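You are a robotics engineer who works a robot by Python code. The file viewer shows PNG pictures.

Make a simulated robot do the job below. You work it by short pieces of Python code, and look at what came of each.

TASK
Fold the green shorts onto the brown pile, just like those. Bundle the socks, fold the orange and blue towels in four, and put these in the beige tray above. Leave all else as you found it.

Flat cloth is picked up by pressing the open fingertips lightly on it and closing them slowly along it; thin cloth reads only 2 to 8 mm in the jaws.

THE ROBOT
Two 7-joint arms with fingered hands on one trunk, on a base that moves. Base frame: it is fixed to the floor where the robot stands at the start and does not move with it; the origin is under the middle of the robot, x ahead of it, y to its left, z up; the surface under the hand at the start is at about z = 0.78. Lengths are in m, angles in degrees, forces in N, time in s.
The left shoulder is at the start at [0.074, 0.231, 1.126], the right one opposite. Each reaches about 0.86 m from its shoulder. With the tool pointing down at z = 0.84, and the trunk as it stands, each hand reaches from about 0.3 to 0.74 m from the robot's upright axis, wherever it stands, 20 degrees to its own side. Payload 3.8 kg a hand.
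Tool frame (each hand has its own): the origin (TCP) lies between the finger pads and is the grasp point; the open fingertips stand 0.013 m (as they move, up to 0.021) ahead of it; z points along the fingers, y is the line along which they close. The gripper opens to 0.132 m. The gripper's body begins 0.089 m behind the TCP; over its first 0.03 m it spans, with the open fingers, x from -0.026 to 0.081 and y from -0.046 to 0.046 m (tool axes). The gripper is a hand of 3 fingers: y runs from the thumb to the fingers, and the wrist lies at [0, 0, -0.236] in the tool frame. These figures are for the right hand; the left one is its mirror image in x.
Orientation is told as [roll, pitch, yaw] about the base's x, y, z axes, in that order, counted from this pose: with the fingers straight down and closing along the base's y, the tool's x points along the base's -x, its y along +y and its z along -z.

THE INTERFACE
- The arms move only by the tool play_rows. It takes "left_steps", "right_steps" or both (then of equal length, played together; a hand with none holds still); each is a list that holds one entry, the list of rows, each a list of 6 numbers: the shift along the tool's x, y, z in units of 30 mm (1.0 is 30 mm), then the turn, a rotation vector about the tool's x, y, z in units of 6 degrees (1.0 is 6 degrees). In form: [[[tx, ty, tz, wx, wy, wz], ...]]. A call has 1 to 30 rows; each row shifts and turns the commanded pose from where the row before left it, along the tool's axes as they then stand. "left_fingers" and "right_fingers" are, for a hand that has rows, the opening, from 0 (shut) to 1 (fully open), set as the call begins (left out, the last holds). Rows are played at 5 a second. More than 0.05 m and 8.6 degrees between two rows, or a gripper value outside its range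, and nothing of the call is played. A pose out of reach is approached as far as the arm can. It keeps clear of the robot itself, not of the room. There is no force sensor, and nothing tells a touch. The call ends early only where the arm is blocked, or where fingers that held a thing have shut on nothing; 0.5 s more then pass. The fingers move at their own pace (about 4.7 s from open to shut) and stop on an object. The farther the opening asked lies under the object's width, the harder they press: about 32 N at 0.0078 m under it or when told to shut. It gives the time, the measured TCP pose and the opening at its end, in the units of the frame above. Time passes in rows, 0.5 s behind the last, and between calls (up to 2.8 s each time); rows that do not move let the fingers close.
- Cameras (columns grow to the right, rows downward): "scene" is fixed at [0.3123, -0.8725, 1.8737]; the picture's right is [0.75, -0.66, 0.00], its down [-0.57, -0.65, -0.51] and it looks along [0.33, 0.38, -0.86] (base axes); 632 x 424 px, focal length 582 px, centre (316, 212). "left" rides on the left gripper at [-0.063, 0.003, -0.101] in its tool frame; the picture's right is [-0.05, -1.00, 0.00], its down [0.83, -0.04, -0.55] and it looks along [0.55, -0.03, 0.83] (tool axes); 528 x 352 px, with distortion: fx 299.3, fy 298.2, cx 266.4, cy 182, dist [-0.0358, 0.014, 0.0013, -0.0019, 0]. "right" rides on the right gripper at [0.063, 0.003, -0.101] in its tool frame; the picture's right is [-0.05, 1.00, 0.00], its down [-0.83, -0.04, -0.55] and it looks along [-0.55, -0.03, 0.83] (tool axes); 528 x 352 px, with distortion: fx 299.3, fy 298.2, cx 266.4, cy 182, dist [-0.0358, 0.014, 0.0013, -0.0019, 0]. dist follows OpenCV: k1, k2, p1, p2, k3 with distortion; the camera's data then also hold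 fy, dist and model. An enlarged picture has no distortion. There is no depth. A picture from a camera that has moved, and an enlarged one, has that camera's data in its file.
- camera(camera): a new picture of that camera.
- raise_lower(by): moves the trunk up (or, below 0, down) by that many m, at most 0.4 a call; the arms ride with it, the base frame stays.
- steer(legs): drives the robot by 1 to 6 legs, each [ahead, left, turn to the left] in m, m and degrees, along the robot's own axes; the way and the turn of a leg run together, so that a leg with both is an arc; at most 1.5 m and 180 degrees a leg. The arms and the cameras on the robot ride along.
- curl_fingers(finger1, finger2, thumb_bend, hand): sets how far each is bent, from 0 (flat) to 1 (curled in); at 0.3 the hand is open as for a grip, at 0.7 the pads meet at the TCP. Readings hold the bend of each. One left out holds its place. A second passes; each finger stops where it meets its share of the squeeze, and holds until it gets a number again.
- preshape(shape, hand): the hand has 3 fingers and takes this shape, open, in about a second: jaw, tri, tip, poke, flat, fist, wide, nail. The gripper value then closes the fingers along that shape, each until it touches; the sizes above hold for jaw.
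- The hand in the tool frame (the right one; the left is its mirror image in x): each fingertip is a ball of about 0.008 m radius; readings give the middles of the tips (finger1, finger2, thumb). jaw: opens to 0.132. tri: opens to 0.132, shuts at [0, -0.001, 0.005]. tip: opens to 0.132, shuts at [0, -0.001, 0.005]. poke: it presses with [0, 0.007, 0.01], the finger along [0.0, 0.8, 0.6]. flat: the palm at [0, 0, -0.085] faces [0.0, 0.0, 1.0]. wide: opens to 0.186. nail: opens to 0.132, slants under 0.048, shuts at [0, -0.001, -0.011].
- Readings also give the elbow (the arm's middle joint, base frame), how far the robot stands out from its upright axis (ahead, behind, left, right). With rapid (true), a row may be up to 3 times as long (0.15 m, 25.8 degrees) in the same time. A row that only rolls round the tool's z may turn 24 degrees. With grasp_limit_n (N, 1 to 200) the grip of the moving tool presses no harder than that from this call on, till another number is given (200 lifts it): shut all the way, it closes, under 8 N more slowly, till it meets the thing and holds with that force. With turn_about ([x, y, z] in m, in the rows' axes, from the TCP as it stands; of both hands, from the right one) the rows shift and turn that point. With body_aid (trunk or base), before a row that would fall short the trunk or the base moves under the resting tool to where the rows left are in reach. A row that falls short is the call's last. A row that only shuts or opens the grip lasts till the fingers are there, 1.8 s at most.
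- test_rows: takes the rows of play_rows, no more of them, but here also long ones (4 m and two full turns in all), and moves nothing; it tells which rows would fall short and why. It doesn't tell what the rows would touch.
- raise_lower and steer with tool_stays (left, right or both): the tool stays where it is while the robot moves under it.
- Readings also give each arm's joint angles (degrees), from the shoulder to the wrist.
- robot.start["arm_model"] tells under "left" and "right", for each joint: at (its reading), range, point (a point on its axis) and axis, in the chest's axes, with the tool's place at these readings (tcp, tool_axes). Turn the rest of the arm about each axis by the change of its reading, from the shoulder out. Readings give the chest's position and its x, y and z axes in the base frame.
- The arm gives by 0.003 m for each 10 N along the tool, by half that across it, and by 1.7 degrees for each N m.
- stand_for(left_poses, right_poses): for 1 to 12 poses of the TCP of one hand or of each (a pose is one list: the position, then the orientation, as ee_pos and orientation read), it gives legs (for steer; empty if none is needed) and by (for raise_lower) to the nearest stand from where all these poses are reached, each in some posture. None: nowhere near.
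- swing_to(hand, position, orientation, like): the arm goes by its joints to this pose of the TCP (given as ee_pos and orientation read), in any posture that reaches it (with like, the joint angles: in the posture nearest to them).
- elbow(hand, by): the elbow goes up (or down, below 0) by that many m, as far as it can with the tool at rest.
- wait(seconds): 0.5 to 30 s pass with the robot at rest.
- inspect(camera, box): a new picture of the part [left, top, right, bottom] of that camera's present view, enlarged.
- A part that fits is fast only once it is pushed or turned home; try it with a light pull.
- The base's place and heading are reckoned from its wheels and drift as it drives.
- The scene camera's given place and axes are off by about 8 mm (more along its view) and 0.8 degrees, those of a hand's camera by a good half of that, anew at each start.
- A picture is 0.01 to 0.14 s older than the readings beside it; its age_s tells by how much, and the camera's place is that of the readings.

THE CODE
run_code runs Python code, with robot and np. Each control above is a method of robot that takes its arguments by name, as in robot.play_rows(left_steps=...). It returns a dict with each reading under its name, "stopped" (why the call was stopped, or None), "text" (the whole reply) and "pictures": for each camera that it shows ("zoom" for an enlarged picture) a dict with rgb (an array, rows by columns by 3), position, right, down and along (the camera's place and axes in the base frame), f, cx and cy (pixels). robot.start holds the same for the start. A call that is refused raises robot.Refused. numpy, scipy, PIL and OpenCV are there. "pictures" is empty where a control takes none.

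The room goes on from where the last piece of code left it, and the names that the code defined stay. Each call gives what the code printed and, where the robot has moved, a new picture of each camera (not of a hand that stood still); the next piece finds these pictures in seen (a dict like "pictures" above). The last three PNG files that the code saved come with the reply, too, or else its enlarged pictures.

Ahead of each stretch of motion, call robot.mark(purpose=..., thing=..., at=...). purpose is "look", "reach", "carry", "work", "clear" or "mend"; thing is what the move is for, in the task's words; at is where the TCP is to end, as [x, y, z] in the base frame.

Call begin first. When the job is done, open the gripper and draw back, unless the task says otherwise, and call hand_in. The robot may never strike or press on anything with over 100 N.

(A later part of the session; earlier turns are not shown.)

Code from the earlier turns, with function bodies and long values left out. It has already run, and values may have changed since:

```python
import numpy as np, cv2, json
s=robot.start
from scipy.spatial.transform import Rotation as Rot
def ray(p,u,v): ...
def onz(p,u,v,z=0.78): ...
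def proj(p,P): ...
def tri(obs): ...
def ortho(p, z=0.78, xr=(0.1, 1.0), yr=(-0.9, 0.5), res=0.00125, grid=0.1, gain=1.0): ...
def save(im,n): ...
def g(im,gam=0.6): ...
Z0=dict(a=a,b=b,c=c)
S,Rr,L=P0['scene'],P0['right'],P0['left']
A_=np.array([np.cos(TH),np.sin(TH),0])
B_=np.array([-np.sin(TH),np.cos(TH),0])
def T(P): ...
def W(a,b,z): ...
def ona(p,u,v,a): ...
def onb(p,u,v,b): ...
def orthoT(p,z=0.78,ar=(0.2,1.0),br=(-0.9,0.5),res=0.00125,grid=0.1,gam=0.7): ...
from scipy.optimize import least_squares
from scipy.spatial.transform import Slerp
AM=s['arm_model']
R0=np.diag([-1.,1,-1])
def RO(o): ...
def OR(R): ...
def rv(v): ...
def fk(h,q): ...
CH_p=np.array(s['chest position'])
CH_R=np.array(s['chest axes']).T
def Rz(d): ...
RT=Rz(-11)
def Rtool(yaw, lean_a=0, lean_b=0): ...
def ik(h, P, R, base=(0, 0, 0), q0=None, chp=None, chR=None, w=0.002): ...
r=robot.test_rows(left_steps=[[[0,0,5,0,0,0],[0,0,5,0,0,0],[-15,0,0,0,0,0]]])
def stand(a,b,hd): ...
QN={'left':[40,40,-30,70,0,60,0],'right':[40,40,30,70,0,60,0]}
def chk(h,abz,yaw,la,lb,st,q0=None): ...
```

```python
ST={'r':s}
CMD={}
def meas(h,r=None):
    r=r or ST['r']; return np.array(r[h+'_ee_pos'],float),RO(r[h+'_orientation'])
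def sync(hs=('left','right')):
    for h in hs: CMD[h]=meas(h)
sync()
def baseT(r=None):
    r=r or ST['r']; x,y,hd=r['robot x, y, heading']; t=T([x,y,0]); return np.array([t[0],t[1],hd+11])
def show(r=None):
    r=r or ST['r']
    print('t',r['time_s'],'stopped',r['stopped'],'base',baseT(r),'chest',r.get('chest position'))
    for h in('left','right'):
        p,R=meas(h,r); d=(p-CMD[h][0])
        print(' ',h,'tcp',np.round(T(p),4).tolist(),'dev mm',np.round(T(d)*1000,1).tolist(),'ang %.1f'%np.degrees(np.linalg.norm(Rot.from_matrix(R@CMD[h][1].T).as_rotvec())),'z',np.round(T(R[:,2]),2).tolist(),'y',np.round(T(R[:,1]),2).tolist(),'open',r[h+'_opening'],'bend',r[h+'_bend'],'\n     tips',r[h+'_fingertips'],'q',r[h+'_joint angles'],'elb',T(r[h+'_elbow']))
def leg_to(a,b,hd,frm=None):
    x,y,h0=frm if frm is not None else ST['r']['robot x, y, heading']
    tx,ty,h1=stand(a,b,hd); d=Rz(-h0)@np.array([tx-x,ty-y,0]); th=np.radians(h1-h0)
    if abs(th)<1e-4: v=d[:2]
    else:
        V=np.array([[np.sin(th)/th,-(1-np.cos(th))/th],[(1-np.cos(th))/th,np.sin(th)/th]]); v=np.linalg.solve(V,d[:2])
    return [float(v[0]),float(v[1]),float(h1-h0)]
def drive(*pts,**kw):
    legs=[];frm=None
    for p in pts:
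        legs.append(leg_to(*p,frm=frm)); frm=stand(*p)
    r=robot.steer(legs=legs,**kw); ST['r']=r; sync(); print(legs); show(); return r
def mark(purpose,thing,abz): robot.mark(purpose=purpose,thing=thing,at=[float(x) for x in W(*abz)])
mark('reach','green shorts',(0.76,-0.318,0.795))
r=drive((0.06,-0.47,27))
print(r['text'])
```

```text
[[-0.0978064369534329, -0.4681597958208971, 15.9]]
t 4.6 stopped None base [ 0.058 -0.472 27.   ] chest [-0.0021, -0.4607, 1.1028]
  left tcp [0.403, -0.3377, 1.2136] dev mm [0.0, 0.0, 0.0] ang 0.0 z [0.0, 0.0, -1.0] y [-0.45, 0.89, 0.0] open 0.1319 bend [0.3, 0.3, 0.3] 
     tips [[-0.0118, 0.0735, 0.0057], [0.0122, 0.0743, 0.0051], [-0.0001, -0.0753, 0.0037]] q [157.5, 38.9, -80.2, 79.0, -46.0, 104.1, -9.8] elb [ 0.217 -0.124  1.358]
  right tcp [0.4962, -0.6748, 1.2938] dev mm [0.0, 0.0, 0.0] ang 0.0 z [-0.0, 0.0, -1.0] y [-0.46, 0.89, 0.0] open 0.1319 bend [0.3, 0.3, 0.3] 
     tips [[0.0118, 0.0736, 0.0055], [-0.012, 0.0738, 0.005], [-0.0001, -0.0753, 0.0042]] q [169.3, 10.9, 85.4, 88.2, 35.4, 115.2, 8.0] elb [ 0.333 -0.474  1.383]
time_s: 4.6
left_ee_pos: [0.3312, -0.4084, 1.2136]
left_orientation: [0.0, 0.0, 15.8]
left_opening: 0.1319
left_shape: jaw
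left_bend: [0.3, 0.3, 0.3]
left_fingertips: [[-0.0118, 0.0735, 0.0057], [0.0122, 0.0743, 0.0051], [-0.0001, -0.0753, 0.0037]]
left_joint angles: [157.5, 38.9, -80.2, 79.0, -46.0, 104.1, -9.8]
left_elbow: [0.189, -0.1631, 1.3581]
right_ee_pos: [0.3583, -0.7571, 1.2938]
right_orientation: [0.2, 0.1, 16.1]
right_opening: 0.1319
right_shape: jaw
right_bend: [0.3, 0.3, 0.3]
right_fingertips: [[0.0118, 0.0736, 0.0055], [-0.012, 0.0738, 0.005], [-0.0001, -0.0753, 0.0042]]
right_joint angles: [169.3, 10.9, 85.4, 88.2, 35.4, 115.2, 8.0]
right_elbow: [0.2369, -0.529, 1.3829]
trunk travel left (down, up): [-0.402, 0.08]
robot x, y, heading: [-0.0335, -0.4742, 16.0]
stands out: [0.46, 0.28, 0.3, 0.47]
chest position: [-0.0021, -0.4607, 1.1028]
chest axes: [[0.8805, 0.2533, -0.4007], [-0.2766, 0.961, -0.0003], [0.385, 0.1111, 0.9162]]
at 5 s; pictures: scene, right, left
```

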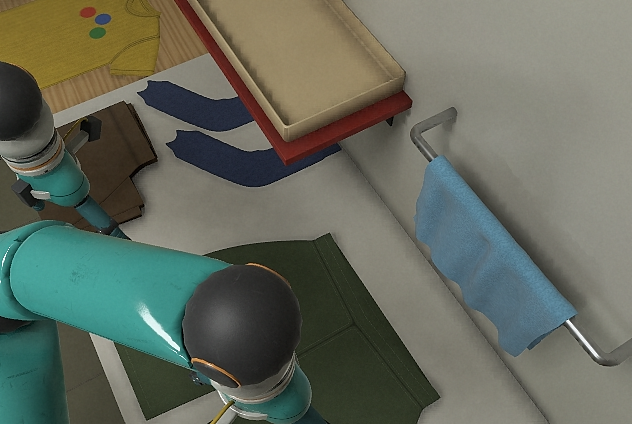

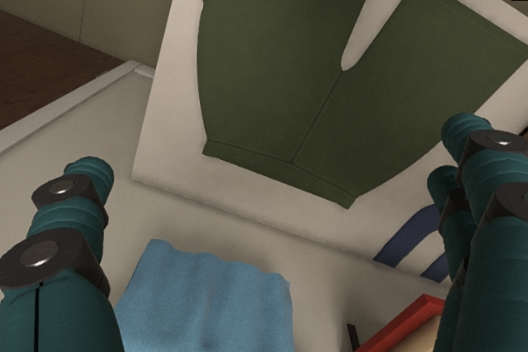

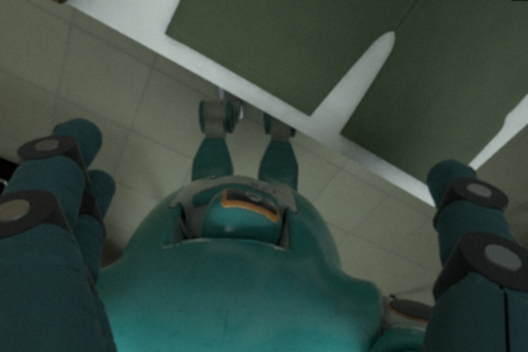

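```python
from scipy.interpolate import CubicSpline, PchipInterpolator
P1=dict(seen)
def pose(abz,yaw,la=0,lb=0): return (W(*abz),Rtool(yaw,la,lb))
def rows_from(start,poses):
    P,R=start; rows=[]
    for Pn,Rn in poses:
        t=R.T@(Pn-P)/0.03; w=np.degrees(Rot.from_matrix(R.T@Rn).as_rotvec())/6
        rows.append([float(x) for x in np.r_[t,w]]); P,R=Pn,Rn
    return rows
def dense(start,wps,m=200,smooth=True):
    Ps=np.array([start[0]]+[w[0] for w in wps]); Rs=Rot.from_matrix([start[1]]+[w[1] for w in wps])
    d=[max(np.linalg.norm(Ps[i+1]-Ps[i])/0.045,np.degrees((Rs[i].inv()*Rs[i+1]).magnitude())/8,1e-3) for i in range(len(wps))]
    t=np.r_[0,np.cumsum(d)]
    if smooth and len(wps)>1:
        f0=PchipInterpolator(t,T(Ps)); f=lambda x:(lambda q:q[...,0:1]*A_+q[...,1:2]*B_+q[...,2:3]*np.array([0,0,1.]))(f0(x))
    else: f=lambda x:np.stack([np.interp(x,t,Ps[:,k]) for k in range(3)],-1)
    return t[-1],f,Slerp(t,Rs)
def path(start,wps,n,ease=False,smooth=True):
    Tt,f,sl=dense(start,wps,smooth=smooth); u=np.arange(1,n+1)/n
    if ease: u=0.5*u+0.5*(0.5-0.5*np.cos(np.pi*u))
    u=np.clip(u*Tt,0,Tt)
    return [(f(np.array(x)),sl(x).as_matrix()) for x in u]
def okrows(rows,step,ang=8.4):
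    r=np.array(rows); return np.linalg.norm(r[:,:3],axis=1).max()*0.03<=step+1e-9 and np.linalg.norm(r[:,3:],axis=1).max()*6<=ang
def plan(left=None,right=None,step=0.04,n=None,ease=False,smooth=True,ang=8.4):
    hs={h:w for h,w in(('left',left),('right',right)) if w is not None}
    for k in ([n] if n else range(1,200)):
        ps={h:path(CMD[h],w,k,ease,smooth) for h,w in hs.items()}
        if all(okrows(rows_from(CMD[h],p),step if not n else 0.0499,ang) for h,p in ps.items()): return ps
    raise ValueError('no plan')
def test(ps):
    n=len(next(iter(ps.values()))); 
    r=robot.test_rows(**{h+'_steps':[rows_from(CMD[h],p)[:30]] for h,p in ps.items()}); print(n,'rows:',r['text'])
def play(ps,lf=None,rf=None,i0=0,i1=None,quiet=False,**kw):
    ps={h:p[i0:i1] for h,p in ps.items()}; n=len(next(iter(ps.values())))
    for k in range(0,n,30):
        args={h+'_steps':[rows_from(CMD[h],p[k:k+30])] for h,p in ps.items()}
        if k==0:
            if lf is not None: args['left_fingers']=float(min(1,lf/0.132))
            if rf is not None: args['right_fingers']=float(min(1,rf/0.132))
        r=robot.play_rows(**args,**kw); ST['r']=r
        for h,p in ps.items(): CMD[h]=p[k:k+30][-1]
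        if r['stopped']: print('STOPPED',r['stopped']); print(r['text']); break
    if not quiet: show()
    return r
ps=plan(left=[pose((0.36,-0.20,0.90),90)],right=[pose((0.64,-0.50,1.02),75,0,5),pose((0.74,-0.39,0.88),90,0,10)],step=0.04)
test(ps)
z=robot.inspect(camera='right',box=[330,260,480,352])['pictures']['zoom']; save(g(z['rgb']),'a'); Z0['sh1']=z
```

```text
15 rows: every row is in reach
left fingertips at the last pose, as now bent (base frame): [[0.245, -0.239, 0.895], [0.24, -0.263, 0.895], [0.389, -0.279, 0.896]]
right fingertips at the last pose, as now bent (base frame): [[0.577, -0.521, 0.873], [0.581, -0.497, 0.878], [0.725, -0.537, 0.876]]
at 5 s; pictures: scene, a.png
```

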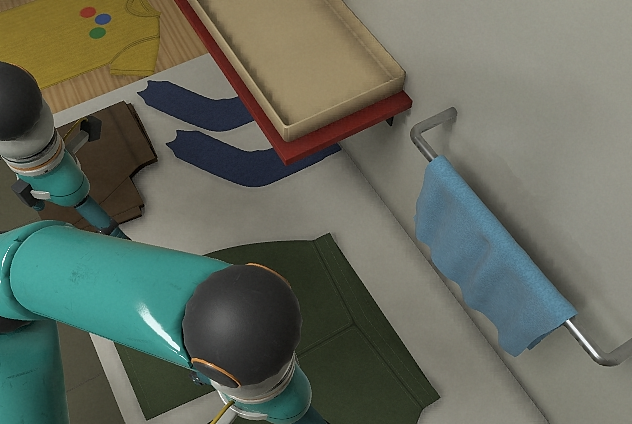

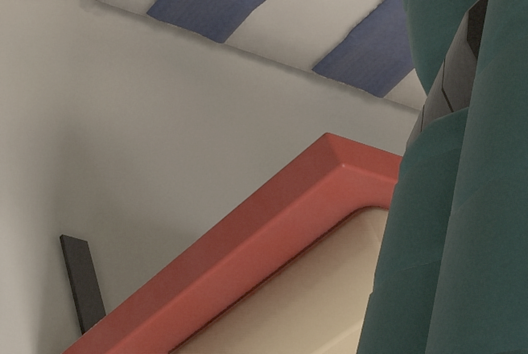

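```python
print('shelf bottom corner',T(ona(z,327,133,0.707)),'top',T(ona(z,343,167,0.707)))
r=play(ps,lf=0.085,rf=0.085,i1=7)
P2={k:v for k,v in r['pictures'].items()}
print(P2.keys())
```

```text
shelf bottom corner [ 0.707 -0.306  1.104] top [ 0.707 -0.307  1.122]
t 6.5 stopped None base [ 0.058 -0.472 27.   ] chest [-0.0025, -0.4613, 1.1031]
  left tcp [0.3825, -0.2744, 1.0673] dev mm [-0.5, -0.9, 0.0] ang 0.2 z [0.0, 0.0, -1.0] y [-0.83, 0.56, -0.0] open 0.0847 bend [0.44, 0.44, 0.45] 
     tips [[-0.0121, 0.0501, 0.0057], [0.0116, 0.0493, 0.0057], [-0.0002, -0.0515, 0.0037]] q [149.7, 52.7, -91.6, 109.0, -52.8, 82.8, 21.8] elb [ 0.194 -0.043  1.323]
  right tcp [0.5988, -0.5479, 1.0887] dev mm [0.1, 0.2, -0.4] ang 0.4 z [0.0, 0.07, -1.0] y [-0.89, 0.46, 0.03] open 0.0836 bend [0.44, 0.44, 0.46] 
     tips [[0.012, 0.0502, 0.0057], [-0.0115, 0.05, 0.006], [-0.0004, -0.051, 0.0052]] q [155.3, -2.7, 110.3, 104.4, 61.1, 95.5, -12.2] elb [ 0.353 -0.394  1.292]
dict_keys([])
at 6 s; pictures: scene, right, left
```

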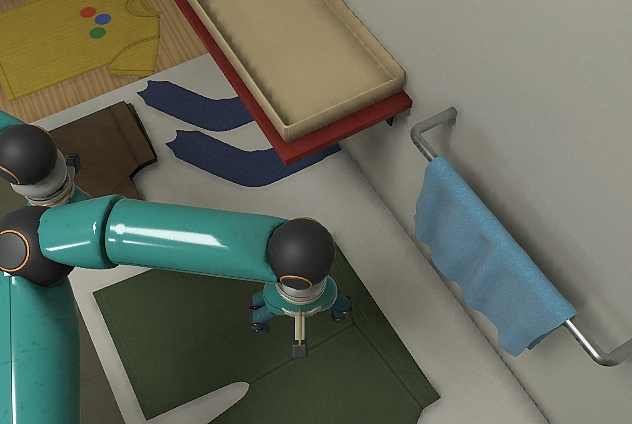

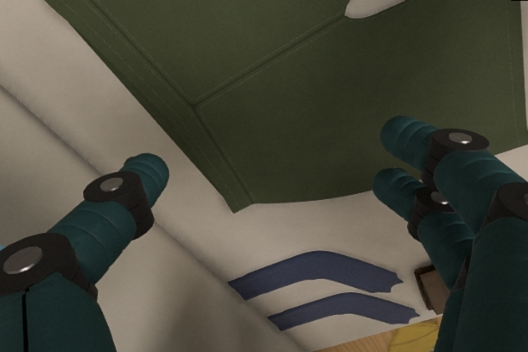

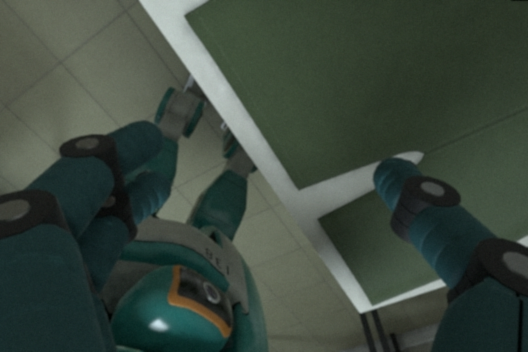

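```python
P2=dict(seen)
def rebase(ps_,st_from,st_to):
    # poses that belong to stand st_from, expressed as seen from stand st_to
    x0,y0,h0=stand(*st_from);x1,y1,h1=stand(*st_to); Rr_=Rz(h1-h0)
    return [(Rr_@(P-np.array([x0,y0,0]))+np.array([x1,y1,0]),Rr_@R) for P,R in ps_]
now=tuple(baseT()); endst=(0.05,-1.0,48)
Lw=[pose((0.36,-0.20,0.90),90),pose((0.37,-0.195,0.795),90),pose((0.37,-0.30,0.96),90,0,10)]+rebase([pose((0.37,-0.69,0.96),90,0,20),pose((0.37,-0.79,0.81),90,0,35)],endst,now)
Rw=[pose((0.74,-0.39,0.88),90,0,10),pose((0.755,-0.318,0.795),90,0,10),pose((0.75,-0.38,0.89),90,0,10)]+rebase([pose((0.745,-0.61,0.89),90,10,20),pose((0.745,-0.67,0.81),90,10,35)],endst,now)
test({'left':Lw,'right':Rw})
def chest():
    r=ST['r']; return np.array(r['chest position']),np.array(r['chest axes']).T
def fkw(h,q):
    cp,cR=chest(); p,R,pts=fk(h,q); return cR@p+cp,cR@R,pts@cR.T+cp
q0=np.array(ST['r']['right_joint angles'])
q1=chk('right',(0.72,-0.42,0.88),90,0,10,now,[105,45,-75,55,-80,80,50])
for u in np.linspace(0,1,9):
    p,R,pts=fkw('right',q0+(q1-q0)*u); print(T(p),T(R[:,2]),T(pts[3]),T(pts[5]))
```

```text
5 rows: left hand would fall short: row 4, 5 (row 4: the arm would meet the other arm; short by 0.017 m and 4.0 degrees; another posture of the arm reaches the last pose; with body_aid the robot looks for a place from which the rows are in reach)
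right hand would fall short: row 5 (row 5: the arm would meet the other arm; short by 0.1 m and 15.0 degrees; another posture of the arm reaches the last pose; with body_aid the robot looks for a place from which the rows are in reach)
left fingertips at the last pose, as now bent (base frame): [[0.314, -0.428, 0.812], [0.303, -0.445, 0.798], [0.395, -0.491, 0.807]]
right fingertips at the last pose, as now bent (base frame): [[0.689, -0.538, 0.791], [0.699, -0.522, 0.805], [0.773, -0.591, 0.814]]
right (0.72, -0.42, 0.88) 90 0 10 (np.float64(0.057733439479480876), np.float64(-0.47205695627314836), np.float64(27.0)) q [107.  67. -82.  78. -76.  74.  60.] err 0.000 0.0 elb [ 0.551 -0.706  1.144] wr [ 0.72  -0.461  1.113]
[ 0.599 -0.548  1.089] [ 0.005  0.067 -0.998] [ 0.354 -0.394  1.292] [ 0.598 -0.564  1.325]
[ 0.566 -0.722  1.181] [-0.005 -0.32  -0.947] [ 0.401 -0.424  1.293] [ 0.567 -0.646  1.405]
[ 0.448 -0.821  1.298] [-0.26  -0.604 -0.754] [ 0.441 -0.457  1.286] [ 0.509 -0.678  1.476]
[ 0.304 -0.789  1.413] [-0.641 -0.597 -0.482] [ 0.474 -0.491  1.273] [ 0.456 -0.648  1.527]
[ 0.216 -0.628  1.481] [-0.929 -0.26  -0.262] [ 0.502 -0.525  1.254] [ 0.436 -0.566  1.542]
[ 0.244 -0.41   1.452] [-0.943  0.238 -0.232] [ 0.525 -0.561  1.229] [ 0.467 -0.466  1.507]
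[ 0.385 -0.25   1.311] [-0.672  0.599 -0.436] [ 0.543 -0.601  1.201] [ 0.544 -0.392  1.414]
[ 0.573 -0.244  1.094] [-0.284  0.582 -0.762] [ 0.552 -0.648  1.172] [ 0.64  -0.382  1.274]
[ 0.719 -0.416  0.881] [ 0.     0.174 -0.985] [ 0.55  -0.702  1.145] [ 0.718 -0.457  1.114]
at 6 s; pictures: scene
```

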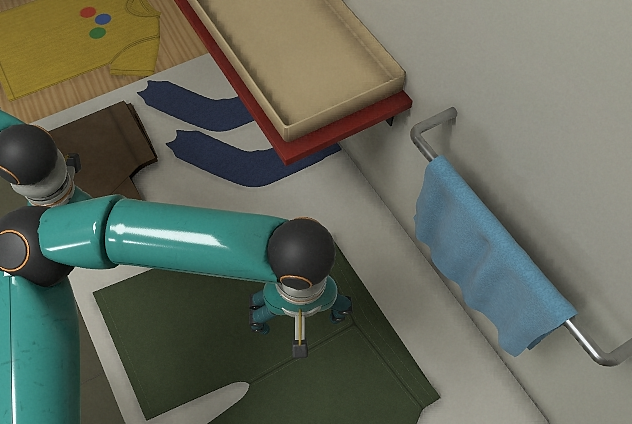

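```python
def swivel_scan(h,P,R,q0,angs):
    cp,cR=chest(); out=[]
    p,Rq,pts=fkw(h,q0); sh=pts[1]; wr=P-R[:,2]*0.236
    ax=(wr-sh)/np.linalg.norm(wr-sh); up=np.array([0,0,1.])-ax*ax[2]; up/=np.linalg.norm(up); side=np.cross(up,ax)
    q=np.array(q0,float)
    for a in angs:
        def f(q):
            p,Rq,pts=fkw(h,q); e=pts[3]-pts[1]
            return np.r_[(p-P)*10,Rot.from_matrix(Rq@R.T).as_rotvec()*2,np.arctan2(e@side,e@up)-np.radians(a)]
        q=least_squares(f,q,x_scale=50).x; pts=fkw(h,q)[2]; print(a,np.round(q),T(pts[3]))
for pp in [pose((0.64,-0.52,0.92),80,0,5),pose((0.74,-0.39,0.88),90,0,10)]:
    swivel_scan('right',*pp,q0,[75,50,25,0,-25,-50,-75]);print()
```

```text
75 [138.  -6. 120. 106.  82.  84. -31.] [ 0.396 -0.372  1.196]
50 [153.   7. 141. 105.  66.  64. -25.] [ 0.4   -0.419  1.287]
25 [162.  24. 158. 104.  43.  47. -10.] [ 0.415 -0.497  1.347]
0 [166.  42. 173. 104.   8.  38.  18.] [ 0.436 -0.59   1.368]
-25 [166.  61. 190. 104. -31.  42.  49.] [ 0.46  -0.682  1.347]
-50 [155.  79. 215. 105. -58.  57.  68.] [ 0.482 -0.758  1.287]
-75 [111.  88. 274. 106. -76.  78.  78.] [ 0.503 -0.805  1.187]

75 [127.   0. 120.  67.  89.  84. -13.] [ 0.445 -0.398  1.149]
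50 [137.  10. 145.  67.  67.  70. -10.] [ 0.457 -0.425  1.208]
25 [142.  22. 166.  66.  42.  58.  -1.] [ 0.476 -0.472  1.248]
0 [142.  35. 188.  66.  12.  51.  15.] [ 0.5   -0.53   1.262]
-25 [138.  48. 212.  67. -21.  52.  34.] [ 0.524 -0.588  1.248]
-50 [126.  58. 241.  67. -50.  61.  48.] [ 0.544 -0.637  1.206]
-75 [109.  61. 276.  68. -75.  75.  56.] [ 0.555 -0.664  1.142]
at 6 s; pictures: none, as the robot has not moved
```

```python
import time
def boxd(p,lo,hi): return np.linalg.norm(np.maximum(0,np.maximum(np.array(lo)-p,p-np.array(hi))),axis=-1)
OBST={'shelf':((0.705,-0.307,1.10),(0.95,0.35,1.17)),'rail':((0.852,-0.81,1.0),(0.95,-0.40,1.215)),'wall':((0.94,-3,0),(2,3,3)),'table':((0.28,-0.83,0.7),(0.95,1.5,0.78))}
def body_pts(h,p,R,pts):
    sg=1 if h=='right' else -1; out=[]
    for u in np.linspace(0,1,5): out.append((pts[1]+(pts[3]-pts[1])*u,0.06))
    for u in np.linspace(0,1,6): out.append((pts[3]+(pts[5]-pts[3])*u,0.052))
    for zz in(-0.18,-0.12): out.append((p+R[:,2]*zz,0.05))
    out.append((p+R@np.array([sg*0.063,0,-0.105]),0.025))
    for yy in(-0.05,0.05): out.append((p+R@np.array([0,yy,-0.05]),0.028))
    out.append((p,0.015))
    return np.array([o[0] for o in out]),np.array([o[1] for o in out])
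def clear(h,p,R,pts,skip=()):
    X,r=body_pts(h,p,R,pts); X=T(X)
    return {k:round(float((boxd(X,*b)-r).min()),3) for k,b in OBST.items() if k not in skip}
def swing_eval(h,q0,q1,n=11):
    p0=fkw(h,q0)[0];p1=fkw(h,q1)[0]; dev=0;cl=9;zmin=9
    for u in np.linspace(0,1,n):
        p,R,pts=fkw(h,q0+(q1-q0)*u); t=np.clip((p-p0)@(p1-p0)/max(1e-9,(p1-p0)@(p1-p0)),0,1)
        dev=max(dev,np.linalg.norm(p-p0-t*(p1-p0))); cl=min(cl,min(clear(h,p,R,pts).values())); zmin=min(zmin,p[2]-min(p0[2],p1[2]))
    return dev,cl,zmin
t0=time.time();res=[]
rng=np.random.default_rng(0)
rg=np.array(AM['right']['range'])
for it in range(250):
    abz=(rng.uniform(0.45,0.7),rng.uniform(-0.8,-0.42),rng.uniform(0.88,1.1)); yaw=rng.uniform(60,120); la=rng.uniform(0,50); lb=rng.uniform(0,40)
    for qs in ([rng.uniform(30,110),45,rng.uniform(-80,0),70,-100,70,60],[rng.uniform(30,110),45,rng.uniform(-80,0),70,80,-70,-120]):
        q,e,ea,pts=ik('right',W(*abz),Rtool(yaw,la,lb),stand(*now),qs)
        if e<0.002 and ea<1: res.append((swing_eval('right',q0,q),abz,yaw,la,lb,q))
    if time.time()-t0>40: break
res.sort(key=lambda x:x[0][0])
for x in res[:12]: print(np.round(x[0],3),np.round(x[1],2),np.round(x[2:5]),np.round(x[5]))
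print(it)
```

```text
[ 0.223 -0.001 -0.05 ] [ 0.48 -0.78  1.02] [72. 18. 37.] [-35.  53.  89. 126. -59.  89.  53.]
[ 0.265  0.028 -0.089] [ 0.52 -0.73  1.07] [101.  27.  33.] [-27.  64.  92. 131. -68.  86.  43.]
[ 0.268  0.051 -0.117] [ 0.53 -0.74  1.1 ] [115.  14.  33.] [-30.  75.  93. 116. -59.  96.  23.]
[ 0.288 -0.019  0.   ] [ 0.47 -0.79  0.89] [87. 17. 29.] [-34.  43.  68. 134. -80.  81.  29.]
[ 0.297  0.039 -0.025] [ 0.55 -0.74  1.01] [115.  12.  38.] [-27.  68.  76. 116. -62.  87.  13.]
[ 0.298  0.083 -0.097] [ 0.59 -0.77  1.09] [67. 25.  1.] [-31.  89.  92. 118. -85. 104.  71.]
[ 0.299  0.101 -0.048] [ 0.53 -0.71  1.04] [89.  7.  3.] [-27.  93.  81. 123. -71. 105.  63.]
[0.3   0.034 0.   ] [ 0.52 -0.76  0.96] [113.   1.  35.] [-32.  68.  69. 113. -60.  90.   6.]
[ 0.301  0.099 -0.078] [ 0.58 -0.76  1.07] [103.   7.   4.] [-30.  94.  84. 107. -74. 109.  33.]
[ 0.305  0.135 -0.096] [ 0.5  -0.62  1.1 ] [61. 19. 13.] [-11.  99.  83. 133. -65. 101. 112.]
[0.305 0.025 0.   ] [ 0.55 -0.77  0.98] [86. 21. 23.] [-31.  64.  78. 127. -78.  85.  45.]
[0.305 0.044 0.   ] [ 0.55 -0.76  1.  ] [82. 30.  1.] [-33.  73.  82. 141. -96.  92.  63.]
249
at 6 s; pictures: none, as the robot has not moved
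```

```python
def fkv(h,Q):
    m=AM[h]; Q=np.atleast_2d(Q); N=len(Q); R=np.tile(np.eye(3),(N,1,1)); t=np.zeros((N,3)); pts=[]
    for i in range(7):
        p=np.array(m['point'][i]); ax=np.array(m['axis'][i]); ax=ax/np.linalg.norm(ax)
        pts.append(R@p+t)
        K=np.array([[0,-ax[2],ax[1]],[ax[2],0,-ax[0]],[-ax[1],ax[0],0]]); an=np.radians(Q[:,i]-m['at'][i])[:,None,None]
        Ri=np.eye(3)+np.sin(an)*K+(1-np.cos(an))*(K@K); ti=p-Ri@p
        t=np.einsum('nij,nj->ni',R,ti)+t; R=R@Ri
    cp,cR=chest()
    return (R@np.array(m['tcp'])+t)@cR.T+cp, cR@R@np.array(m['tool_axes']).T, np.stack(pts,1)@cR.T+cp
def bodyv(h,p,R,pts):
    sg=1 if h=='right' else -1; X=[];r=[]
    for u in (0.5,0.75,1): X.append(pts[:,1]+(pts[:,3]-pts[:,1])*u); r.append(0.058)
    for u in (0.25,0.5,0.75,1): X.append(pts[:,3]+(pts[:,5]-pts[:,3])*u); r.append(0.052)
    for v,rr in(((0,0,-0.15),0.05),((sg*0.063,0,-0.105),0.025),((0,0.04,-0.04),0.03),((0,-0.04,-0.04),0.03),((0,0,0),0.02)): X.append(p+R@np.array(v)); r.append(rr)
    return np.stack(X,1),np.array(r)
XL,rL=bodyv('left',*fkv('left',np.array(ST['r']['left_joint angles'])));XL=XL[0]
cp,cR=chest(); torso=np.array([cp+cR@np.array([0,0,zz]) for zz in(-0.3,-0.15,0,0.12,0.25)]); rt=np.array([0.14,0.15,0.16,0.1,0.11])
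def cost_path(Qs,verbose=False):
    c=[];info=[]
    for qa,qb in zip(Qs[:-1],Qs[1:]):
        Q=qa+(qb-qa)*np.linspace(0,1,11)[:,None]; p,R,pts=fkv('right',Q)
        d=p[-1]-p[0]; t=np.clip((p-p[0])@d/max(1e-9,d@d),0,1); dev=np.linalg.norm(p-p[0]-t[:,None]*d,axis=1)
        X,r=bodyv('right',p,R,pts); XT=T(X)
        cl=np.min([boxd(XT,*b)-r for b in OBST.values()],0).min(1)
        sl=(np.linalg.norm(X[:,:,None]-XL,axis=-1)-r[:,None]-rL).min((1,2))
        so=(np.linalg.norm(X[:,:,None]-torso,axis=-1)-r[:,None]-rt).min((1,2))
        sink=min(p[0,2],p[-1,2])-p[:,2]
        c+=[np.maximum(0,dev-0.16)*30,np.maximum(0,0.06-cl)*40,np.maximum(0,0.04-sl)*30,np.maximum(0,0.03-so)*30,np.maximum(0,sink-0.03)*30,(qb-qa)/400,np.linalg.norm(np.diff(p,axis=0),axis=1)*3]
        info.append(np.round([dev.max(),cl.min(),sl.min(),so.min(),sink.max(),np.linalg.norm(np.diff(p,axis=0),axis=1).sum()],3))
    return info if verbose else np.concatenate(c)
ends=[]
for yaw,qs in[(90,[105,55,-80,75,-78,75,58]),(90,[105,55,-80,75,102,-75,-122]),(-90,[105,55,-80,75,-78,75,-122]),(-90,[105,55,-80,75,102,-75,58])]:
    ends.append((yaw,qs))
best=[];t0=time.time()
for yaw,qs in ends:
    Pg,Rg=pose((0.68,-0.50,0.95),yaw,10,10)
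    def f(x):
        qv,qe=x[:7],x[7:]; p,R,pts=fkv('right',qe)
        return np.r_[cost_path([q0,qv,qe]),(p[0]-Pg)*6,Rot.from_matrix(R[0]@Rg.T).as_rotvec()*1.5,max(0,qe[2]+20)/20]
    rs=[]
    for k in range(5):
        x0=np.clip(np.r_[(q0+qs)/2+rng.normal(0,35,7),qs],np.r_[rg[:,0],rg[:,0]]+6,np.r_[rg[:,1],rg[:,1]]-6)
        o=least_squares(f,x0,bounds=(np.r_[rg[:,0],rg[:,0]]+5,np.r_[rg[:,1],rg[:,1]]-5),x_scale=50,max_nfev=30); rs.append((o.cost,o.x))
    cst,x=min(rs,key=lambda a:a[0]); best.append(x)
    print(yaw,round(cst,2),np.round(x[:7]),np.round(x[7:]),cost_path([q0,x[:7],x[7:]],True))
    for qq in(x[:7],x[7:]):
        p,R,pts=fkw('right',qq); print('   ',T(p),T(R[:,2]),T(R[:,1]),T(pts[3]))
    print(time.time()-t0)
```

```text
90 1.03 [ 82.  63.  38. 139.   8. 110.  30.] [ 71.  72. -20. 108. -99. 105.  72.] [array([0.161, 0.188, 0.013, 0.007, 0.03 , 0.565]), array([0.14 , 0.129, 0.129, 0.08 , 0.   , 0.576])]
    [ 0.257 -0.689  1.123] [-0.491  0.1   -0.865] [ 0.606 -0.674 -0.422] [ 0.537 -0.754  1.08 ]
    [ 0.66  -0.502  0.961] [ 0.171  0.157 -0.973] [-0.985  0.023 -0.17 ] [ 0.519 -0.788  1.058]
2.567899465560913
90 1.39 [ 12.  60. -13. 124.  56. 110. -60.] [  67.   79.  -20.  104.   90.  -88. -113.] [array([0.164, 0.057, 0.013, 0.007, 0.039, 0.658]), array([0.163, 0.059, 0.183, 0.175, 0.002, 0.633])]
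    [ 0.482 -0.711  1.116] [-0.056 -0.309  0.949] [-0.995 -0.06  -0.078] [ 0.351 -0.898  0.921]
    [ 0.683 -0.492  0.968] [ 0.157  0.369 -0.916] [-0.988  0.046 -0.151] [ 0.504 -0.819  1.076]
4.9808385372161865
-90 0.99 [ 50.  50.  32.  74.   2. 110. -62.] [  71.   75.  -23.  104.  -95.   98. -111.] [array([0.16 , 0.06 , 0.013, 0.007, 0.023, 0.59 ]), array([0.124, 0.06 , 0.188, 0.165, 0.   , 0.443])]
    [ 0.563 -0.699  1.193] [-0.749  0.361  0.555] [-0.132  0.74  -0.659] [ 0.473 -0.778  0.928]
    [ 0.675 -0.506  0.958] [ 0.146  0.211 -0.967] [ 0.989 -0.032  0.143] [ 0.514 -0.801  1.072]
7.564790725708008
-90 1.42 [ 19.  58.  -5. 105.  80. 104.  28.] [ 71.  85. -25. 106.  87. -80.  65.] [array([0.164, 0.059, 0.013, 0.007, 0.038, 0.648]), array([0.165, 0.058, 0.244, 0.173, 0.   , 0.634])]
    [ 0.628 -0.775  1.1  ] [ 0.155 -0.442  0.883] [-0.331 -0.866 -0.375] [ 0.374 -0.875  0.911]
    [ 0.71  -0.499  0.997] [ 0.321  0.372 -0.871] [ 0.944 -0.049  0.327] [ 0.495 -0.835  1.11 ]
9.972546577453613
at 6 s; pictures: none, as the robot has not moved
```

```python
def own(Qs):
    c=[]
    for qa,qb in zip(Qs[:-1],Qs[1:]):
        Q=qa+(qb-qa)*np.linspace(0,1,11)[:,None]; p,R,pts=fkv('right',Q); X,r=bodyv('right',p,R,pts)
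        U=np.stack([pts[:,1]+(pts[:,3]-pts[:,1])*u for u in(0,0.3,0.6,0.9)],1)
        c.append((np.linalg.norm(X[:,7:,None]-U[:,None],axis=-1)-r[7:,None]-0.065).min((1,2)))
    return np.concatenate(c)
best=[]
for yaw,qs in (ends[0],ends[2]):
    Pg,Rg=pose((0.68,-0.50,0.95),yaw,10,10)
    def f(x):
        qv,qe=x[:7],x[7:]; p,R,pts=fkv('right',qe)
        return np.r_[cost_path([q0,qv,qe]),np.maximum(0,0.07-own([q0,qv,qe]))*30,(p[0]-Pg)*6,Rot.from_matrix(R[0]@Rg.T).as_rotvec()*1.5,max(0,qe[2]+20)/20]
    rs=[]
    for k in range(10):
        x0=np.clip(np.r_[(q0+qs)/2+rng.normal(0,35,7),qs],np.r_[rg[:,0],rg[:,0]]+6,np.r_[rg[:,1],rg[:,1]]-6)
        o=least_squares(f,x0,bounds=(np.r_[rg[:,0],rg[:,0]]+5,np.r_[rg[:,1],rg[:,1]]-5),x_scale=50,max_nfev=40); rs.append((o.cost,o.x))
    rs.sort(key=lambda a:a[0])
    for cst,x in rs[:3]:
        best.append(x)
        print(yaw,round(cst,2),np.round(x[:7]),np.round(x[7:]),cost_path([q0,x[:7],x[7:]],True),own([q0,x[:7],x[7:]]).min())
        for qq in(x[:7],x[7:]):
            p,R,pts=fkw('right',qq); print('   ',T(p),T(R[:,2]),T(R[:,1]),T(pts[3]))
```

```text
90 0.98 [ 53.  46.  45.  78. -10. 110.  28.] [ 71.  71. -20. 103. -99. 104.  68.] [array([0.16 , 0.08 , 0.013, 0.007, 0.03 , 0.58 ]), array([0.117, 0.079, 0.194, 0.161, 0.   , 0.44 ])] 0.13889146350766138
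    [ 0.545 -0.698  1.2  ] [-0.737  0.494  0.461] [-0.667 -0.422 -0.614] [ 0.479 -0.76   0.923]
    [ 0.676 -0.503  0.958] [ 0.149  0.181 -0.972] [-0.989  0.02  -0.148] [ 0.52  -0.786  1.056]
90 0.98 [ 53.  47.  52.  65. -21. 108.  28.] [ 69.  74. -20. 104. -98. 100.  67.] [array([0.16 , 0.061, 0.013, 0.007, 0.029, 0.583]), array([0.114, 0.061, 0.234, 0.163, 0.   , 0.425])] 0.15549417395167356
    [ 0.618 -0.726  1.189] [-0.492  0.615  0.616] [-0.859 -0.227 -0.458] [ 0.479 -0.766  0.928]
    [ 0.68  -0.507  0.956] [ 0.157  0.21  -0.965] [-0.987  0.02  -0.156] [ 0.515 -0.798  1.061]
90 1.12 [109.  55.  51.  35. -25. 109.  28.] [ 73.  71. -19. 102. -99. 105.  67.] [array([0.161, 0.06 , 0.013, 0.007, 0.   , 0.598]), array([0.16 , 0.06 , 0.241, 0.154, 0.   , 0.669])] 0.16101051230974864
    [ 0.6   -0.758  1.445] [-0.814  0.09   0.573] [-0.58  -0.099 -0.809] [ 0.551 -0.679  1.165]
    [ 0.681 -0.504  0.969] [ 0.145  0.179 -0.973] [-0.989  0.018 -0.144] [ 0.523 -0.781  1.06 ]
-90 0.98 [ 52.  49.  49.  65. -19. 110. -61.] [  70.   72.  -20.  105.  -99.  103. -110.] [array([0.16 , 0.061, 0.013, 0.007, 0.027, 0.585]), array([0.106, 0.06 , 0.219, 0.164, 0.   , 0.409])] 0.1563961169552189
    [ 0.609 -0.719  1.185] [-0.541  0.614  0.575] [ 0.104  0.727 -0.679] [ 0.478 -0.772  0.93 ]
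    [ 0.675 -0.505  0.957] [ 0.164  0.185 -0.969] [ 0.986 -0.036  0.16 ] [ 0.518 -0.791  1.058]
-90 1.0 [ 53.  45.  39.  86.  -2. 110. -59.] [  69.   74.  -20.  106.  -97.  100. -109.] [array([0.161, 0.08 , 0.013, 0.007, 0.03 , 0.574]), array([0.128, 0.08 , 0.166, 0.16 , 0.   , 0.462])] 0.13319812045880638
    [ 0.502 -0.687  1.2  ] [-0.861  0.341  0.376] [ 0.     0.741 -0.671] [ 0.478 -0.754  0.918]
    [ 0.67  -0.505  0.957] [ 0.166  0.203 -0.965] [ 0.986 -0.04   0.161] [ 0.514 -0.8    1.062]
-90 1.0 [ 52.  47.  37.  86.   1. 110. -61.] [  69.   75.  -20.  106.  -97.   99. -110.] [array([0.16 , 0.082, 0.013, 0.007, 0.029, 0.576]), array([0.129, 0.082, 0.165, 0.161, 0.   , 0.466])] 0.13455893466259145
    [ 0.501 -0.689  1.201] [-0.874  0.3    0.382] [-0.022  0.761 -0.648] [ 0.477 -0.759  0.92 ]
    [ 0.67  -0.506  0.957] [ 0.165  0.209 -0.964] [ 0.986 -0.038  0.16 ] [ 0.513 -0.802  1.064]
at 6 s; pictures: none, as the robot has not moved
```

```python
def swing(h,q):
    p,R,pts=fkw(h,q)
    r=robot.swing_to(hand=h,position=[float(x) for x in p],orientation=[float(x) for x in OR(R)],like=[float(x) for x in q]); ST['r']=r; CMD[h]=(p,R); show(); return r
mark('reach','green shorts',(0.36,-0.20,0.90))
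r=play({'left':ps['left']},lf=0.055,i0=7)
mark('reach','green shorts',(0.755,-0.318,0.795))
try:
    r=swing('right',best[0][:7])
    if not r['stopped']: r=swing('right',best[0][7:])
except robot.Refused as e: print('refused',e)
```

```text
t 8.5 stopped None base [ 0.058 -0.472 27.   ] chest [-0.0023, -0.4612, 1.1024]
  left tcp [0.3596, -0.2003, 0.9002] dev mm [-0.4, -0.3, 0.2] ang 0.2 z [-0.0, -0.0, -1.0] y [-1.0, 0.0, 0.0] open 0.0542 bend [0.53, 0.53, 0.54] 
     tips [[-0.0119, 0.0347, 0.0052], [0.013, 0.0355, 0.0055], [0.0, -0.0366, 0.004]] q [138.2, 59.6, -108.9, 124.5, -73.1, 63.0, 56.6] elb [0.189 0.01  1.264]
  right tcp [0.5986, -0.5484, 1.0892] dev mm [-0.1, -0.3, 0.1] ang 0.3 z [0.01, 0.07, -1.0] y [-0.89, 0.46, 0.03] open 0.084 bend [0.44, 0.44, 0.46] 
     tips [[0.012, 0.0502, 0.0057], [-0.0115, 0.05, 0.006], [-0.0004, -0.051, 0.0052]] q [155.5, -2.6, 110.2, 104.4, 61.1, 95.6, -12.2] elb [ 0.353 -0.394  1.292]
refused it found no way there; nothing moved
at 8 s; pictures: scene, left
```

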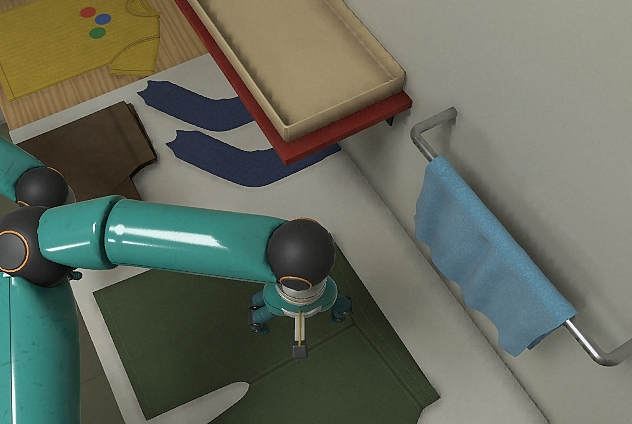

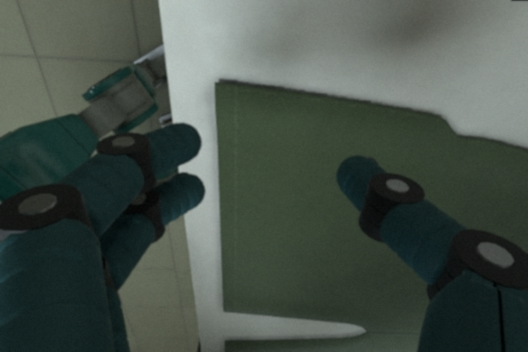

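```python
PL1=seen['left']
q0=np.array(ST['r']['right_joint angles'])
XL,rL=bodyv('left',*fkv('left',np.array(ST['r']['left_joint angles'])));XL=XL[0]
best2=[]
yaw,qs=ends[0]
Pg,Rg=pose((0.68,-0.50,0.95),yaw,10,10)
lo=np.r_[rg[:,0],rg[:,0]]+15;hi=np.r_[rg[:,1],rg[:,1]]-15
def f(x):
    qv,qe=x[:7],x[7:]; p,R,pts=fkv('right',qe)
    return np.r_[cost_path([q0,qv,qe]),np.maximum(0,0.07-own([q0,qv,qe]))*30,(p[0]-Pg)*6,Rot.from_matrix(R[0]@Rg.T).as_rotvec()*1.5,max(0,qe[2]+20)/20]
rs=[]
for k in range(16):
    x0=np.clip(np.r_[(q0+qs)/2+rng.normal(0,35,7),qs],lo+1,hi-1)
    o=least_squares(f,x0,bounds=(lo,hi),x_scale=50,max_nfev=40); rs.append((o.cost,o.x))
rs.sort(key=lambda a:a[0])
for cst,x in rs[:8]:
    best2.append(x)
    print(yaw,round(cst,2),np.round(x[:7]),np.round(x[7:]),cost_path([q0,x[:7],x[7:]],True),own([q0,x[:7],x[7:]]).min())
    for qq in(x[:7],x[7:]):
        p,R,pts=fkw('right',qq); print('   ',T(p),T(R[:,2]),T(R[:,1]),T(pts[3]))
p,R,pts=fkw('right',best[0][:7]); print(OR(R),np.abs(RO(OR(R))-R).max())
```

```text
90 0.57 [ 75.  -4.  53.  66. -19. 100.  28.] [ 69.  73. -19. 105. -98. 100.  68.] [array([0.16 , 0.06 , 0.091, 0.008, 0.009, 0.41 ]), array([0.16 , 0.06 , 0.187, 0.062, 0.   , 0.51 ])] 0.16939962417869006
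    [ 0.639 -0.511  1.135] [-0.307 -0.305  0.901] [-0.791 -0.445 -0.42 ] [ 0.415 -0.472  0.898]
    [ 0.676 -0.503  0.954] [ 0.16   0.218 -0.963] [-0.987  0.021 -0.159] [ 0.515 -0.797  1.057]
90 0.59 [ 76.  -8.  58.  76. -20. 100.  29.] [ 66.  79. -18. 107. -92.  95.  67.] [array([0.162, 0.06 , 0.086, 0.008, 0.014, 0.383]), array([0.161, 0.06 , 0.174, 0.054, 0.   , 0.526])] 0.15939852132373758
    [ 0.606 -0.538  1.144] [-0.392 -0.317  0.863] [-0.8   -0.345 -0.49 ] [ 0.402 -0.459  0.898]
    [ 0.667 -0.521  0.96 ] [ 0.145  0.249 -0.958] [-0.989  0.02  -0.144] [ 0.501 -0.824  1.075]
90 0.6 [ 61.  32.  59.  73. -24. 100.  28.] [ 69.  73. -19. 105. -98. 100.  68.] [array([0.161, 0.06 , 0.128, 0.008, 0.029, 0.535]), array([0.161, 0.06 , 0.284, 0.14 , 0.   , 0.496])] 0.1608721479464794
    [ 0.621 -0.702  1.195] [-0.489  0.372  0.789] [-0.868 -0.119 -0.482] [ 0.483 -0.676  0.898]
    [ 0.678 -0.502  0.956] [ 0.168  0.221 -0.961] [-0.986  0.023 -0.167] [ 0.516 -0.796  1.057]
90 0.6 [ 61.  32.  59.  73. -24. 100.  28.] [ 69.  73. -19. 105. -98. 100.  68.] [array([0.161, 0.06 , 0.128, 0.008, 0.029, 0.535]), array([0.161, 0.06 , 0.284, 0.14 , 0.   , 0.496])] 0.16087233634510203
    [ 0.621 -0.702  1.196] [-0.489  0.372  0.789] [-0.868 -0.119 -0.482] [ 0.483 -0.676  0.898]
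    [ 0.678 -0.502  0.956] [ 0.168  0.221 -0.961] [-0.986  0.023 -0.167] [ 0.516 -0.796  1.057]
90 0.6 [ 61.  32.  59.  73. -24. 100.  28.] [ 69.  73. -19. 105. -98. 100.  68.] [array([0.161, 0.06 , 0.128, 0.008, 0.029, 0.535]), array([0.161, 0.06 , 0.284, 0.14 , 0.   , 0.496])] 0.16087180348941962
    [ 0.622 -0.702  1.195] [-0.486  0.373  0.79 ] [-0.869 -0.116 -0.48 ] [ 0.483 -0.676  0.898]
    [ 0.678 -0.502  0.956] [ 0.168  0.221 -0.961] [-0.986  0.023 -0.167] [ 0.516 -0.796  1.057]
90 0.62 [ 56.  37.  43.  76.  -5. 100.  28.] [ 68.  75. -20. 104. -95.  97.  67.] [array([0.16 , 0.06 , 0.13 , 0.008, 0.025, 0.553]), array([0.16 , 0.06 , 0.26 , 0.148, 0.   , 0.504])] 0.16630809102227453
    [ 0.589 -0.697  1.206] [-0.641  0.237  0.73 ] [-0.757 -0.357 -0.548] [ 0.478 -0.707  0.898]
    [ 0.678 -0.506  0.957] [ 0.147  0.249 -0.957] [-0.989  0.019 -0.147] [ 0.511 -0.806  1.065]
90 0.62 [ 76.  -8.  65.  77. -27. 100.  29.] [ 66.  78. -17. 108. -91.  98.  69.] [array([0.165, 0.06 , 0.085, 0.008, 0.019, 0.39 ]), array([0.16 , 0.06 , 0.174, 0.054, 0.   , 0.508])] 0.1548787308484848
    [ 0.611 -0.546  1.137] [-0.365 -0.224  0.904] [-0.869 -0.267 -0.417] [ 0.401 -0.459  0.898]
    [ 0.653 -0.518  0.967] [ 0.123  0.245 -0.962] [-0.992  0.014 -0.124] [ 0.503 -0.821  1.074]
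90 0.68 [103.  -2.  31.  70.   3. 100.  27.] [ 67.  79. -19. 105. -90.  95.  66.] [array([0.161, 0.06 , 0.092, 0.008, 0.   , 0.47 ]), array([0.161, 0.06 , 0.113, 0.046, 0.   , 0.626])] 0.17586125336322597
    [ 0.521 -0.495  1.355] [-0.496 -0.769  0.403] [-0.156 -0.378 -0.913] [ 0.445 -0.403  1.049]
    [ 0.667 -0.513  0.966] [ 0.118  0.274 -0.954] [-0.993  0.008 -0.121] [ 0.505 -0.819  1.077]
[-126.998  -39.876 -109.079] 4.06441990798978e-05
at 8 s; pictures: none, as the robot has not moved
```

```python
ok=None
for i in (2,5,0):
    try:
        r=swing('right',best2[i][:7]); ok=i; break
    except robot.Refused as e: print(i,'refused',e)
if ok is not None and not r['stopped']:
    try: r=swing('right',best2[ok][7:])
    except robot.Refused as e: print('2nd refused',e)
```

```text
2 refused it found no way there; nothing moved
5 refused it found no way there; nothing moved
0 refused it found no way there; nothing moved
at 8 s; pictures: scene
```

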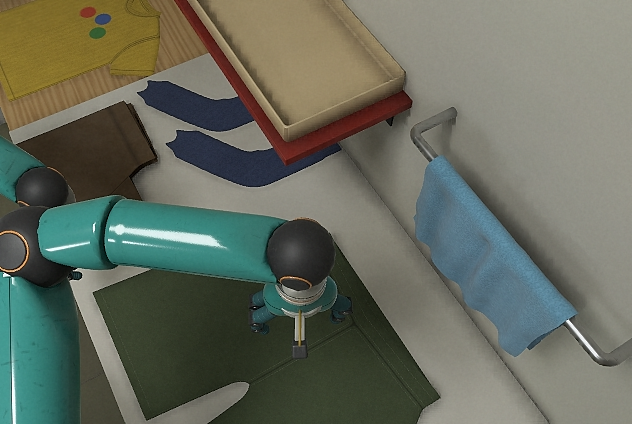

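```python
def jac(h,q):
    Q=np.vstack([q,q+np.eye(7)*0.01]); p,R,pts=fkv(h,Q)
    J=np.vstack([(p[1:]-p[0]).T,Rot.from_matrix(R[1:]@R[0].T).as_rotvec().T])/np.radians(0.01)
    return p[0],R[0],J,pts[0]
def simik(h,q,poses,Wt=np.ones(7),k=0,qref=None,sub=4):
    q=np.array(q,float); rg=np.array(AM[h]['range']); out=[]
    for P,Rg in poses:
        for j in range(sub*2):
            p,R,J,pts=jac(h,q); e=np.r_[P-p,Rot.from_matrix(Rg@R.T).as_rotvec()]/max(1,(sub-j))
            Jw=J/Wt; Jp=(Jw.T@np.linalg.inv(Jw@Jw.T+1e-5*np.eye(6)))/Wt[:,None]
            dq=np.degrees(Jp@e)
            if k and j<sub: dq+=(np.eye(7)-Jp@J)@((qref-q)*k/sub)
            q=np.clip(q+dq,rg[:,0],rg[:,1])
        out.append(q.copy())
    return np.array(out)
for h,qq in(('right',s['right_joint angles']),('left',s['left_joint angles'])):
    o=simik(h,qq,ps[h]); print(h,np.round(o[6]),np.round(o[-1]))
    mid=np.array(AM[h]['range']).mean(1)
    for k in(0.02,0.05,0.1):
        o=simik(h,qq,ps[h],k=k,qref=mid); print(' k',k,np.round(o[6]),np.round(o[-1]))
print('true R [155.3, -2.7, 110.3, 104.4, 61.1, 95.5, -12.2]; L [149.7, 52.7, -91.6, 109.0, -52.8, 82.8, 21.8] [138.2, 59.6, -108.9, 124.5, -73.1, 63.0, 56.6]')
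```

```text
right [155.  -3. 110. 104.  61.  95. -12.] [130.   2. 127.  67.  83.  80. -13.]
 k 0.02 [152.  -4. 106. 104.  63.  99. -14.] [127.   0. 120.  67.  89.  84. -13.]
 k 0.05 [147.  -5.  99. 105.  67. 104. -16.] [123.  -2. 112.  68.  96.  89. -13.]
 k 0.1 [139.  -6.  90. 105.  71. 111. -19.] [118.  -3. 102.  68. 104.  95. -12.]
left [150.  53. -92. 109. -53.  83.  22.] [ 139.   59. -110.  124.  -73.   62.   57.]
 k 0.02 [146.  53. -87. 109. -55.  86.  24.] [129.  61. -98. 125. -77.  70.  59.]
 k 0.05 [141.  52. -81. 109. -58.  89.  26.] [119.  61. -86. 125. -81.  79.  61.]
 k 0.1 [136.  51. -74. 109. -60.  94.  29.] [110.  60. -75. 125. -83.  86.  62.]
true R [155.3, -2.7, 110.3, 104.4, 61.1, 95.5, -12.2]; L [149.7, 52.7, -91.6, 109.0, -52.8, 82.8, 21.8] [138.2, 59.6, -108.9, 124.5, -73.1, 63.0, 56.6]
at 8 s; pictures: none, as the robot has not moved
```

```python
def fkJ(h,Q):
    m=AM[h]; N=len(Q); R=np.tile(np.eye(3),(N,1,1)); t=np.zeros((N,3)); pts=[];axs=[]
    for i in range(7):
        p=np.array(m['point'][i]); ax=np.array(m['axis'][i]); ax=ax/np.linalg.norm(ax)
        pts.append(R@p+t); axs.append(R@ax)
        K=np.array([[0,-ax[2],ax[1]],[ax[2],0,-ax[0]],[-ax[1],ax[0],0]]); an=np.radians(Q[:,i]-m['at'][i])[:,None,None]
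        Ri=np.eye(3)+np.sin(an)*K+(1-np.cos(an))*(K@K); ti=p-Ri@p
        t=np.einsum('nij,nj->ni',R,ti)+t; R=R@Ri
    tcp=R@np.array(m['tcp'])+t; pts=np.stack(pts,1); axs=np.stack(axs,1)
    return np.concatenate([np.cross(axs,tcp[:,None]-pts),axs],-1).transpose(0,2,1)
def nullv(h,Q):
    J=fkJ(h,Q); n=np.stack([(-1)**i*np.linalg.det(np.delete(J,i,2)) for i in range(7)],1); m=np.linalg.norm(n,axis=1)
    return n/m[:,None],m
from scipy.interpolate import BSpline
def basis(nc,N):
    kn=np.r_[[0]*3,np.linspace(0,1,nc-2),[1]*3]; return BSpline(kn,np.eye(nc),3)(np.linspace(0,1,N+1))
def opt_path(h,q0,goal,inits,N=36,nc=10,endcost=None,other=None,nfev=60):
    Bm=basis(nc,N); rg=np.array(AM[h]['range']); sg=1 if h=='right' else -1
    cp,cR=chest(); torso=np.array([cp+cR@np.array([0,0,zz]) for zz in(-0.3,-0.15,0,0.12,0.25)]); rt=np.array([0.14,0.15,0.15,0.1,0.10])
    oh='left' if h=='right' else 'right'; XL,rL=bodyv(oh,*fkv(oh,np.array(ST['r'][oh+'_joint angles'])));XL=XL[0]
    def parts(x):
        Q=Bm@np.vstack([q0,x.reshape(-1,7)]); p,R,pts=fkv(h,Q); dQ=np.diff(Q,axis=0)
        n,m=nullv(h,(Q[1:]+Q[:-1])/2)
        X,r=bodyv(h,p,R,pts); XT=T(X)
        cl=np.min([boxd(XT,*b)-r for b in OBST.values()],0).min(1)
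        sl=(np.linalg.norm(X[:,:,None]-XL,axis=-1)-r[:,None]-rL).min((1,2))
        so=(np.linalg.norm(X[:,:,None]-torso,axis=-1)-r[:,None]-rt).min((1,2))
        U=np.stack([pts[:,1]+(pts[:,3]-pts[:,1])*u for u in(0,0.3,0.6,0.9)],1)
        ow=(np.linalg.norm(X[:,7:,None]-U[:,None],axis=-1)-r[7:,None]-0.065).min((1,2))
        dr=np.degrees(Rot.from_matrix(R[1:]@R[:-1].transpose(0,2,1)).as_rotvec())
        return Q,p,R,pts,dQ,n,m,cl,sl,so,ow,dr
    def f(x):
        Q,p,R,pts,dQ,n,m,cl,sl,so,ow,dr=parts(x)
        return np.r_[(n*dQ).sum(1)*3,dr.ravel()/12,np.diff(p,axis=0).ravel()/0.04,dQ.ravel()/25,np.maximum(0,0.065-cl)*150,np.maximum(0,0.07-sl)*80,np.maximum(0,0.02-so)*80,np.maximum(0,0.06-ow)*80,np.maximum(0,0.03-m)*150,
            np.maximum(0,rg[:,0]+13-Q).ravel()*0.5,np.maximum(0,Q-rg[:,1]+13).ravel()*0.5,(p[-1]-goal[0])*300,Rot.from_matrix(R[-1]@goal[1].T).as_rotvec()*100,endcost(Q[-1],pts[-1])]
    out=[]
    for ini in inits:
        ini=np.vstack([q0,ini]); x0=np.stack([np.interp(np.linspace(0,1,nc),np.linspace(0,1,len(ini)),ini[:,k]) for k in range(7)],1)[1:].ravel()
        o=least_squares(f,x0,x_scale=30,max_nfev=nfev); Q,p,R,pts,dQ,n,m,cl,sl,so,ow,dr=parts(o.x)
        print('cost %.1f'%o.cost,'null',np.abs((n*dQ).sum(1)).max().round(2),'turn',np.linalg.norm(dr,axis=1).sum().round(),np.linalg.norm(dr,axis=1).max().round(1),'len',np.linalg.norm(np.diff(p,axis=0),axis=1).sum().round(2),'cl',cl.min().round(3),sl.min().round(3),so.min().round(3),ow.min().round(3),'m',m.min().round(3),np.round(Q[-1]))
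        out.append((o.cost,Q,p,R,pts))
    return out
t0=time.time()
ec=lambda q,pts:[max(0,q[2]+0)*0+ (T(pts[3])[1]+0.72)*60]
o1=opt_path('right',q0,pose((0.70,-0.46,0.90),90,0,10),[[[75,0,55,85,65,0,-60],[100,60,-70,78,100,-75,-124]],[[75,-4,53,66,-19,60,28],[100,60,-70,78,-80,75,58]]],endcost=ec)
o2=opt_path('right',q0,pose((0.70,-0.46,0.90),-90,0,10),[[[75,0,55,85,65,0,20],[100,60,-70,78,100,-75,56]],[[75,-4,53,66,-19,60,-60],[100,60,-70,78,-80,75,-122]]],endcost=ec)
print(time.time()-t0)
```

```text
cost 30.3 null 0.08 turn 379.0 18.0 len 1.01 cl 0.063 0.068 0.017 0.177 m 0.029 [  75.   59.  -25.   87.   76. -104. -119.]
cost 20.1 null 0.03 turn 355.0 10.6 len 0.77 cl 0.063 0.069 0.017 0.18 m 0.05 [  76.   61.  -28.   87. -101.  102.   62.]
cost 20.3 null 0.04 turn 323.0 10.5 len 0.83 cl 0.064 0.069 0.017 0.18 m 0.029 [  76.   61.  -28.   87.   78. -103.   62.]
cost 27.7 null 0.03 turn 445.0 13.9 len 0.7 cl 0.065 0.07 0.017 0.18 m 0.045 [  75.   60.  -25.   87. -103.  104. -118.]
32.68771529197693
at 8 s; pictures: none, as the robot has not moved
```

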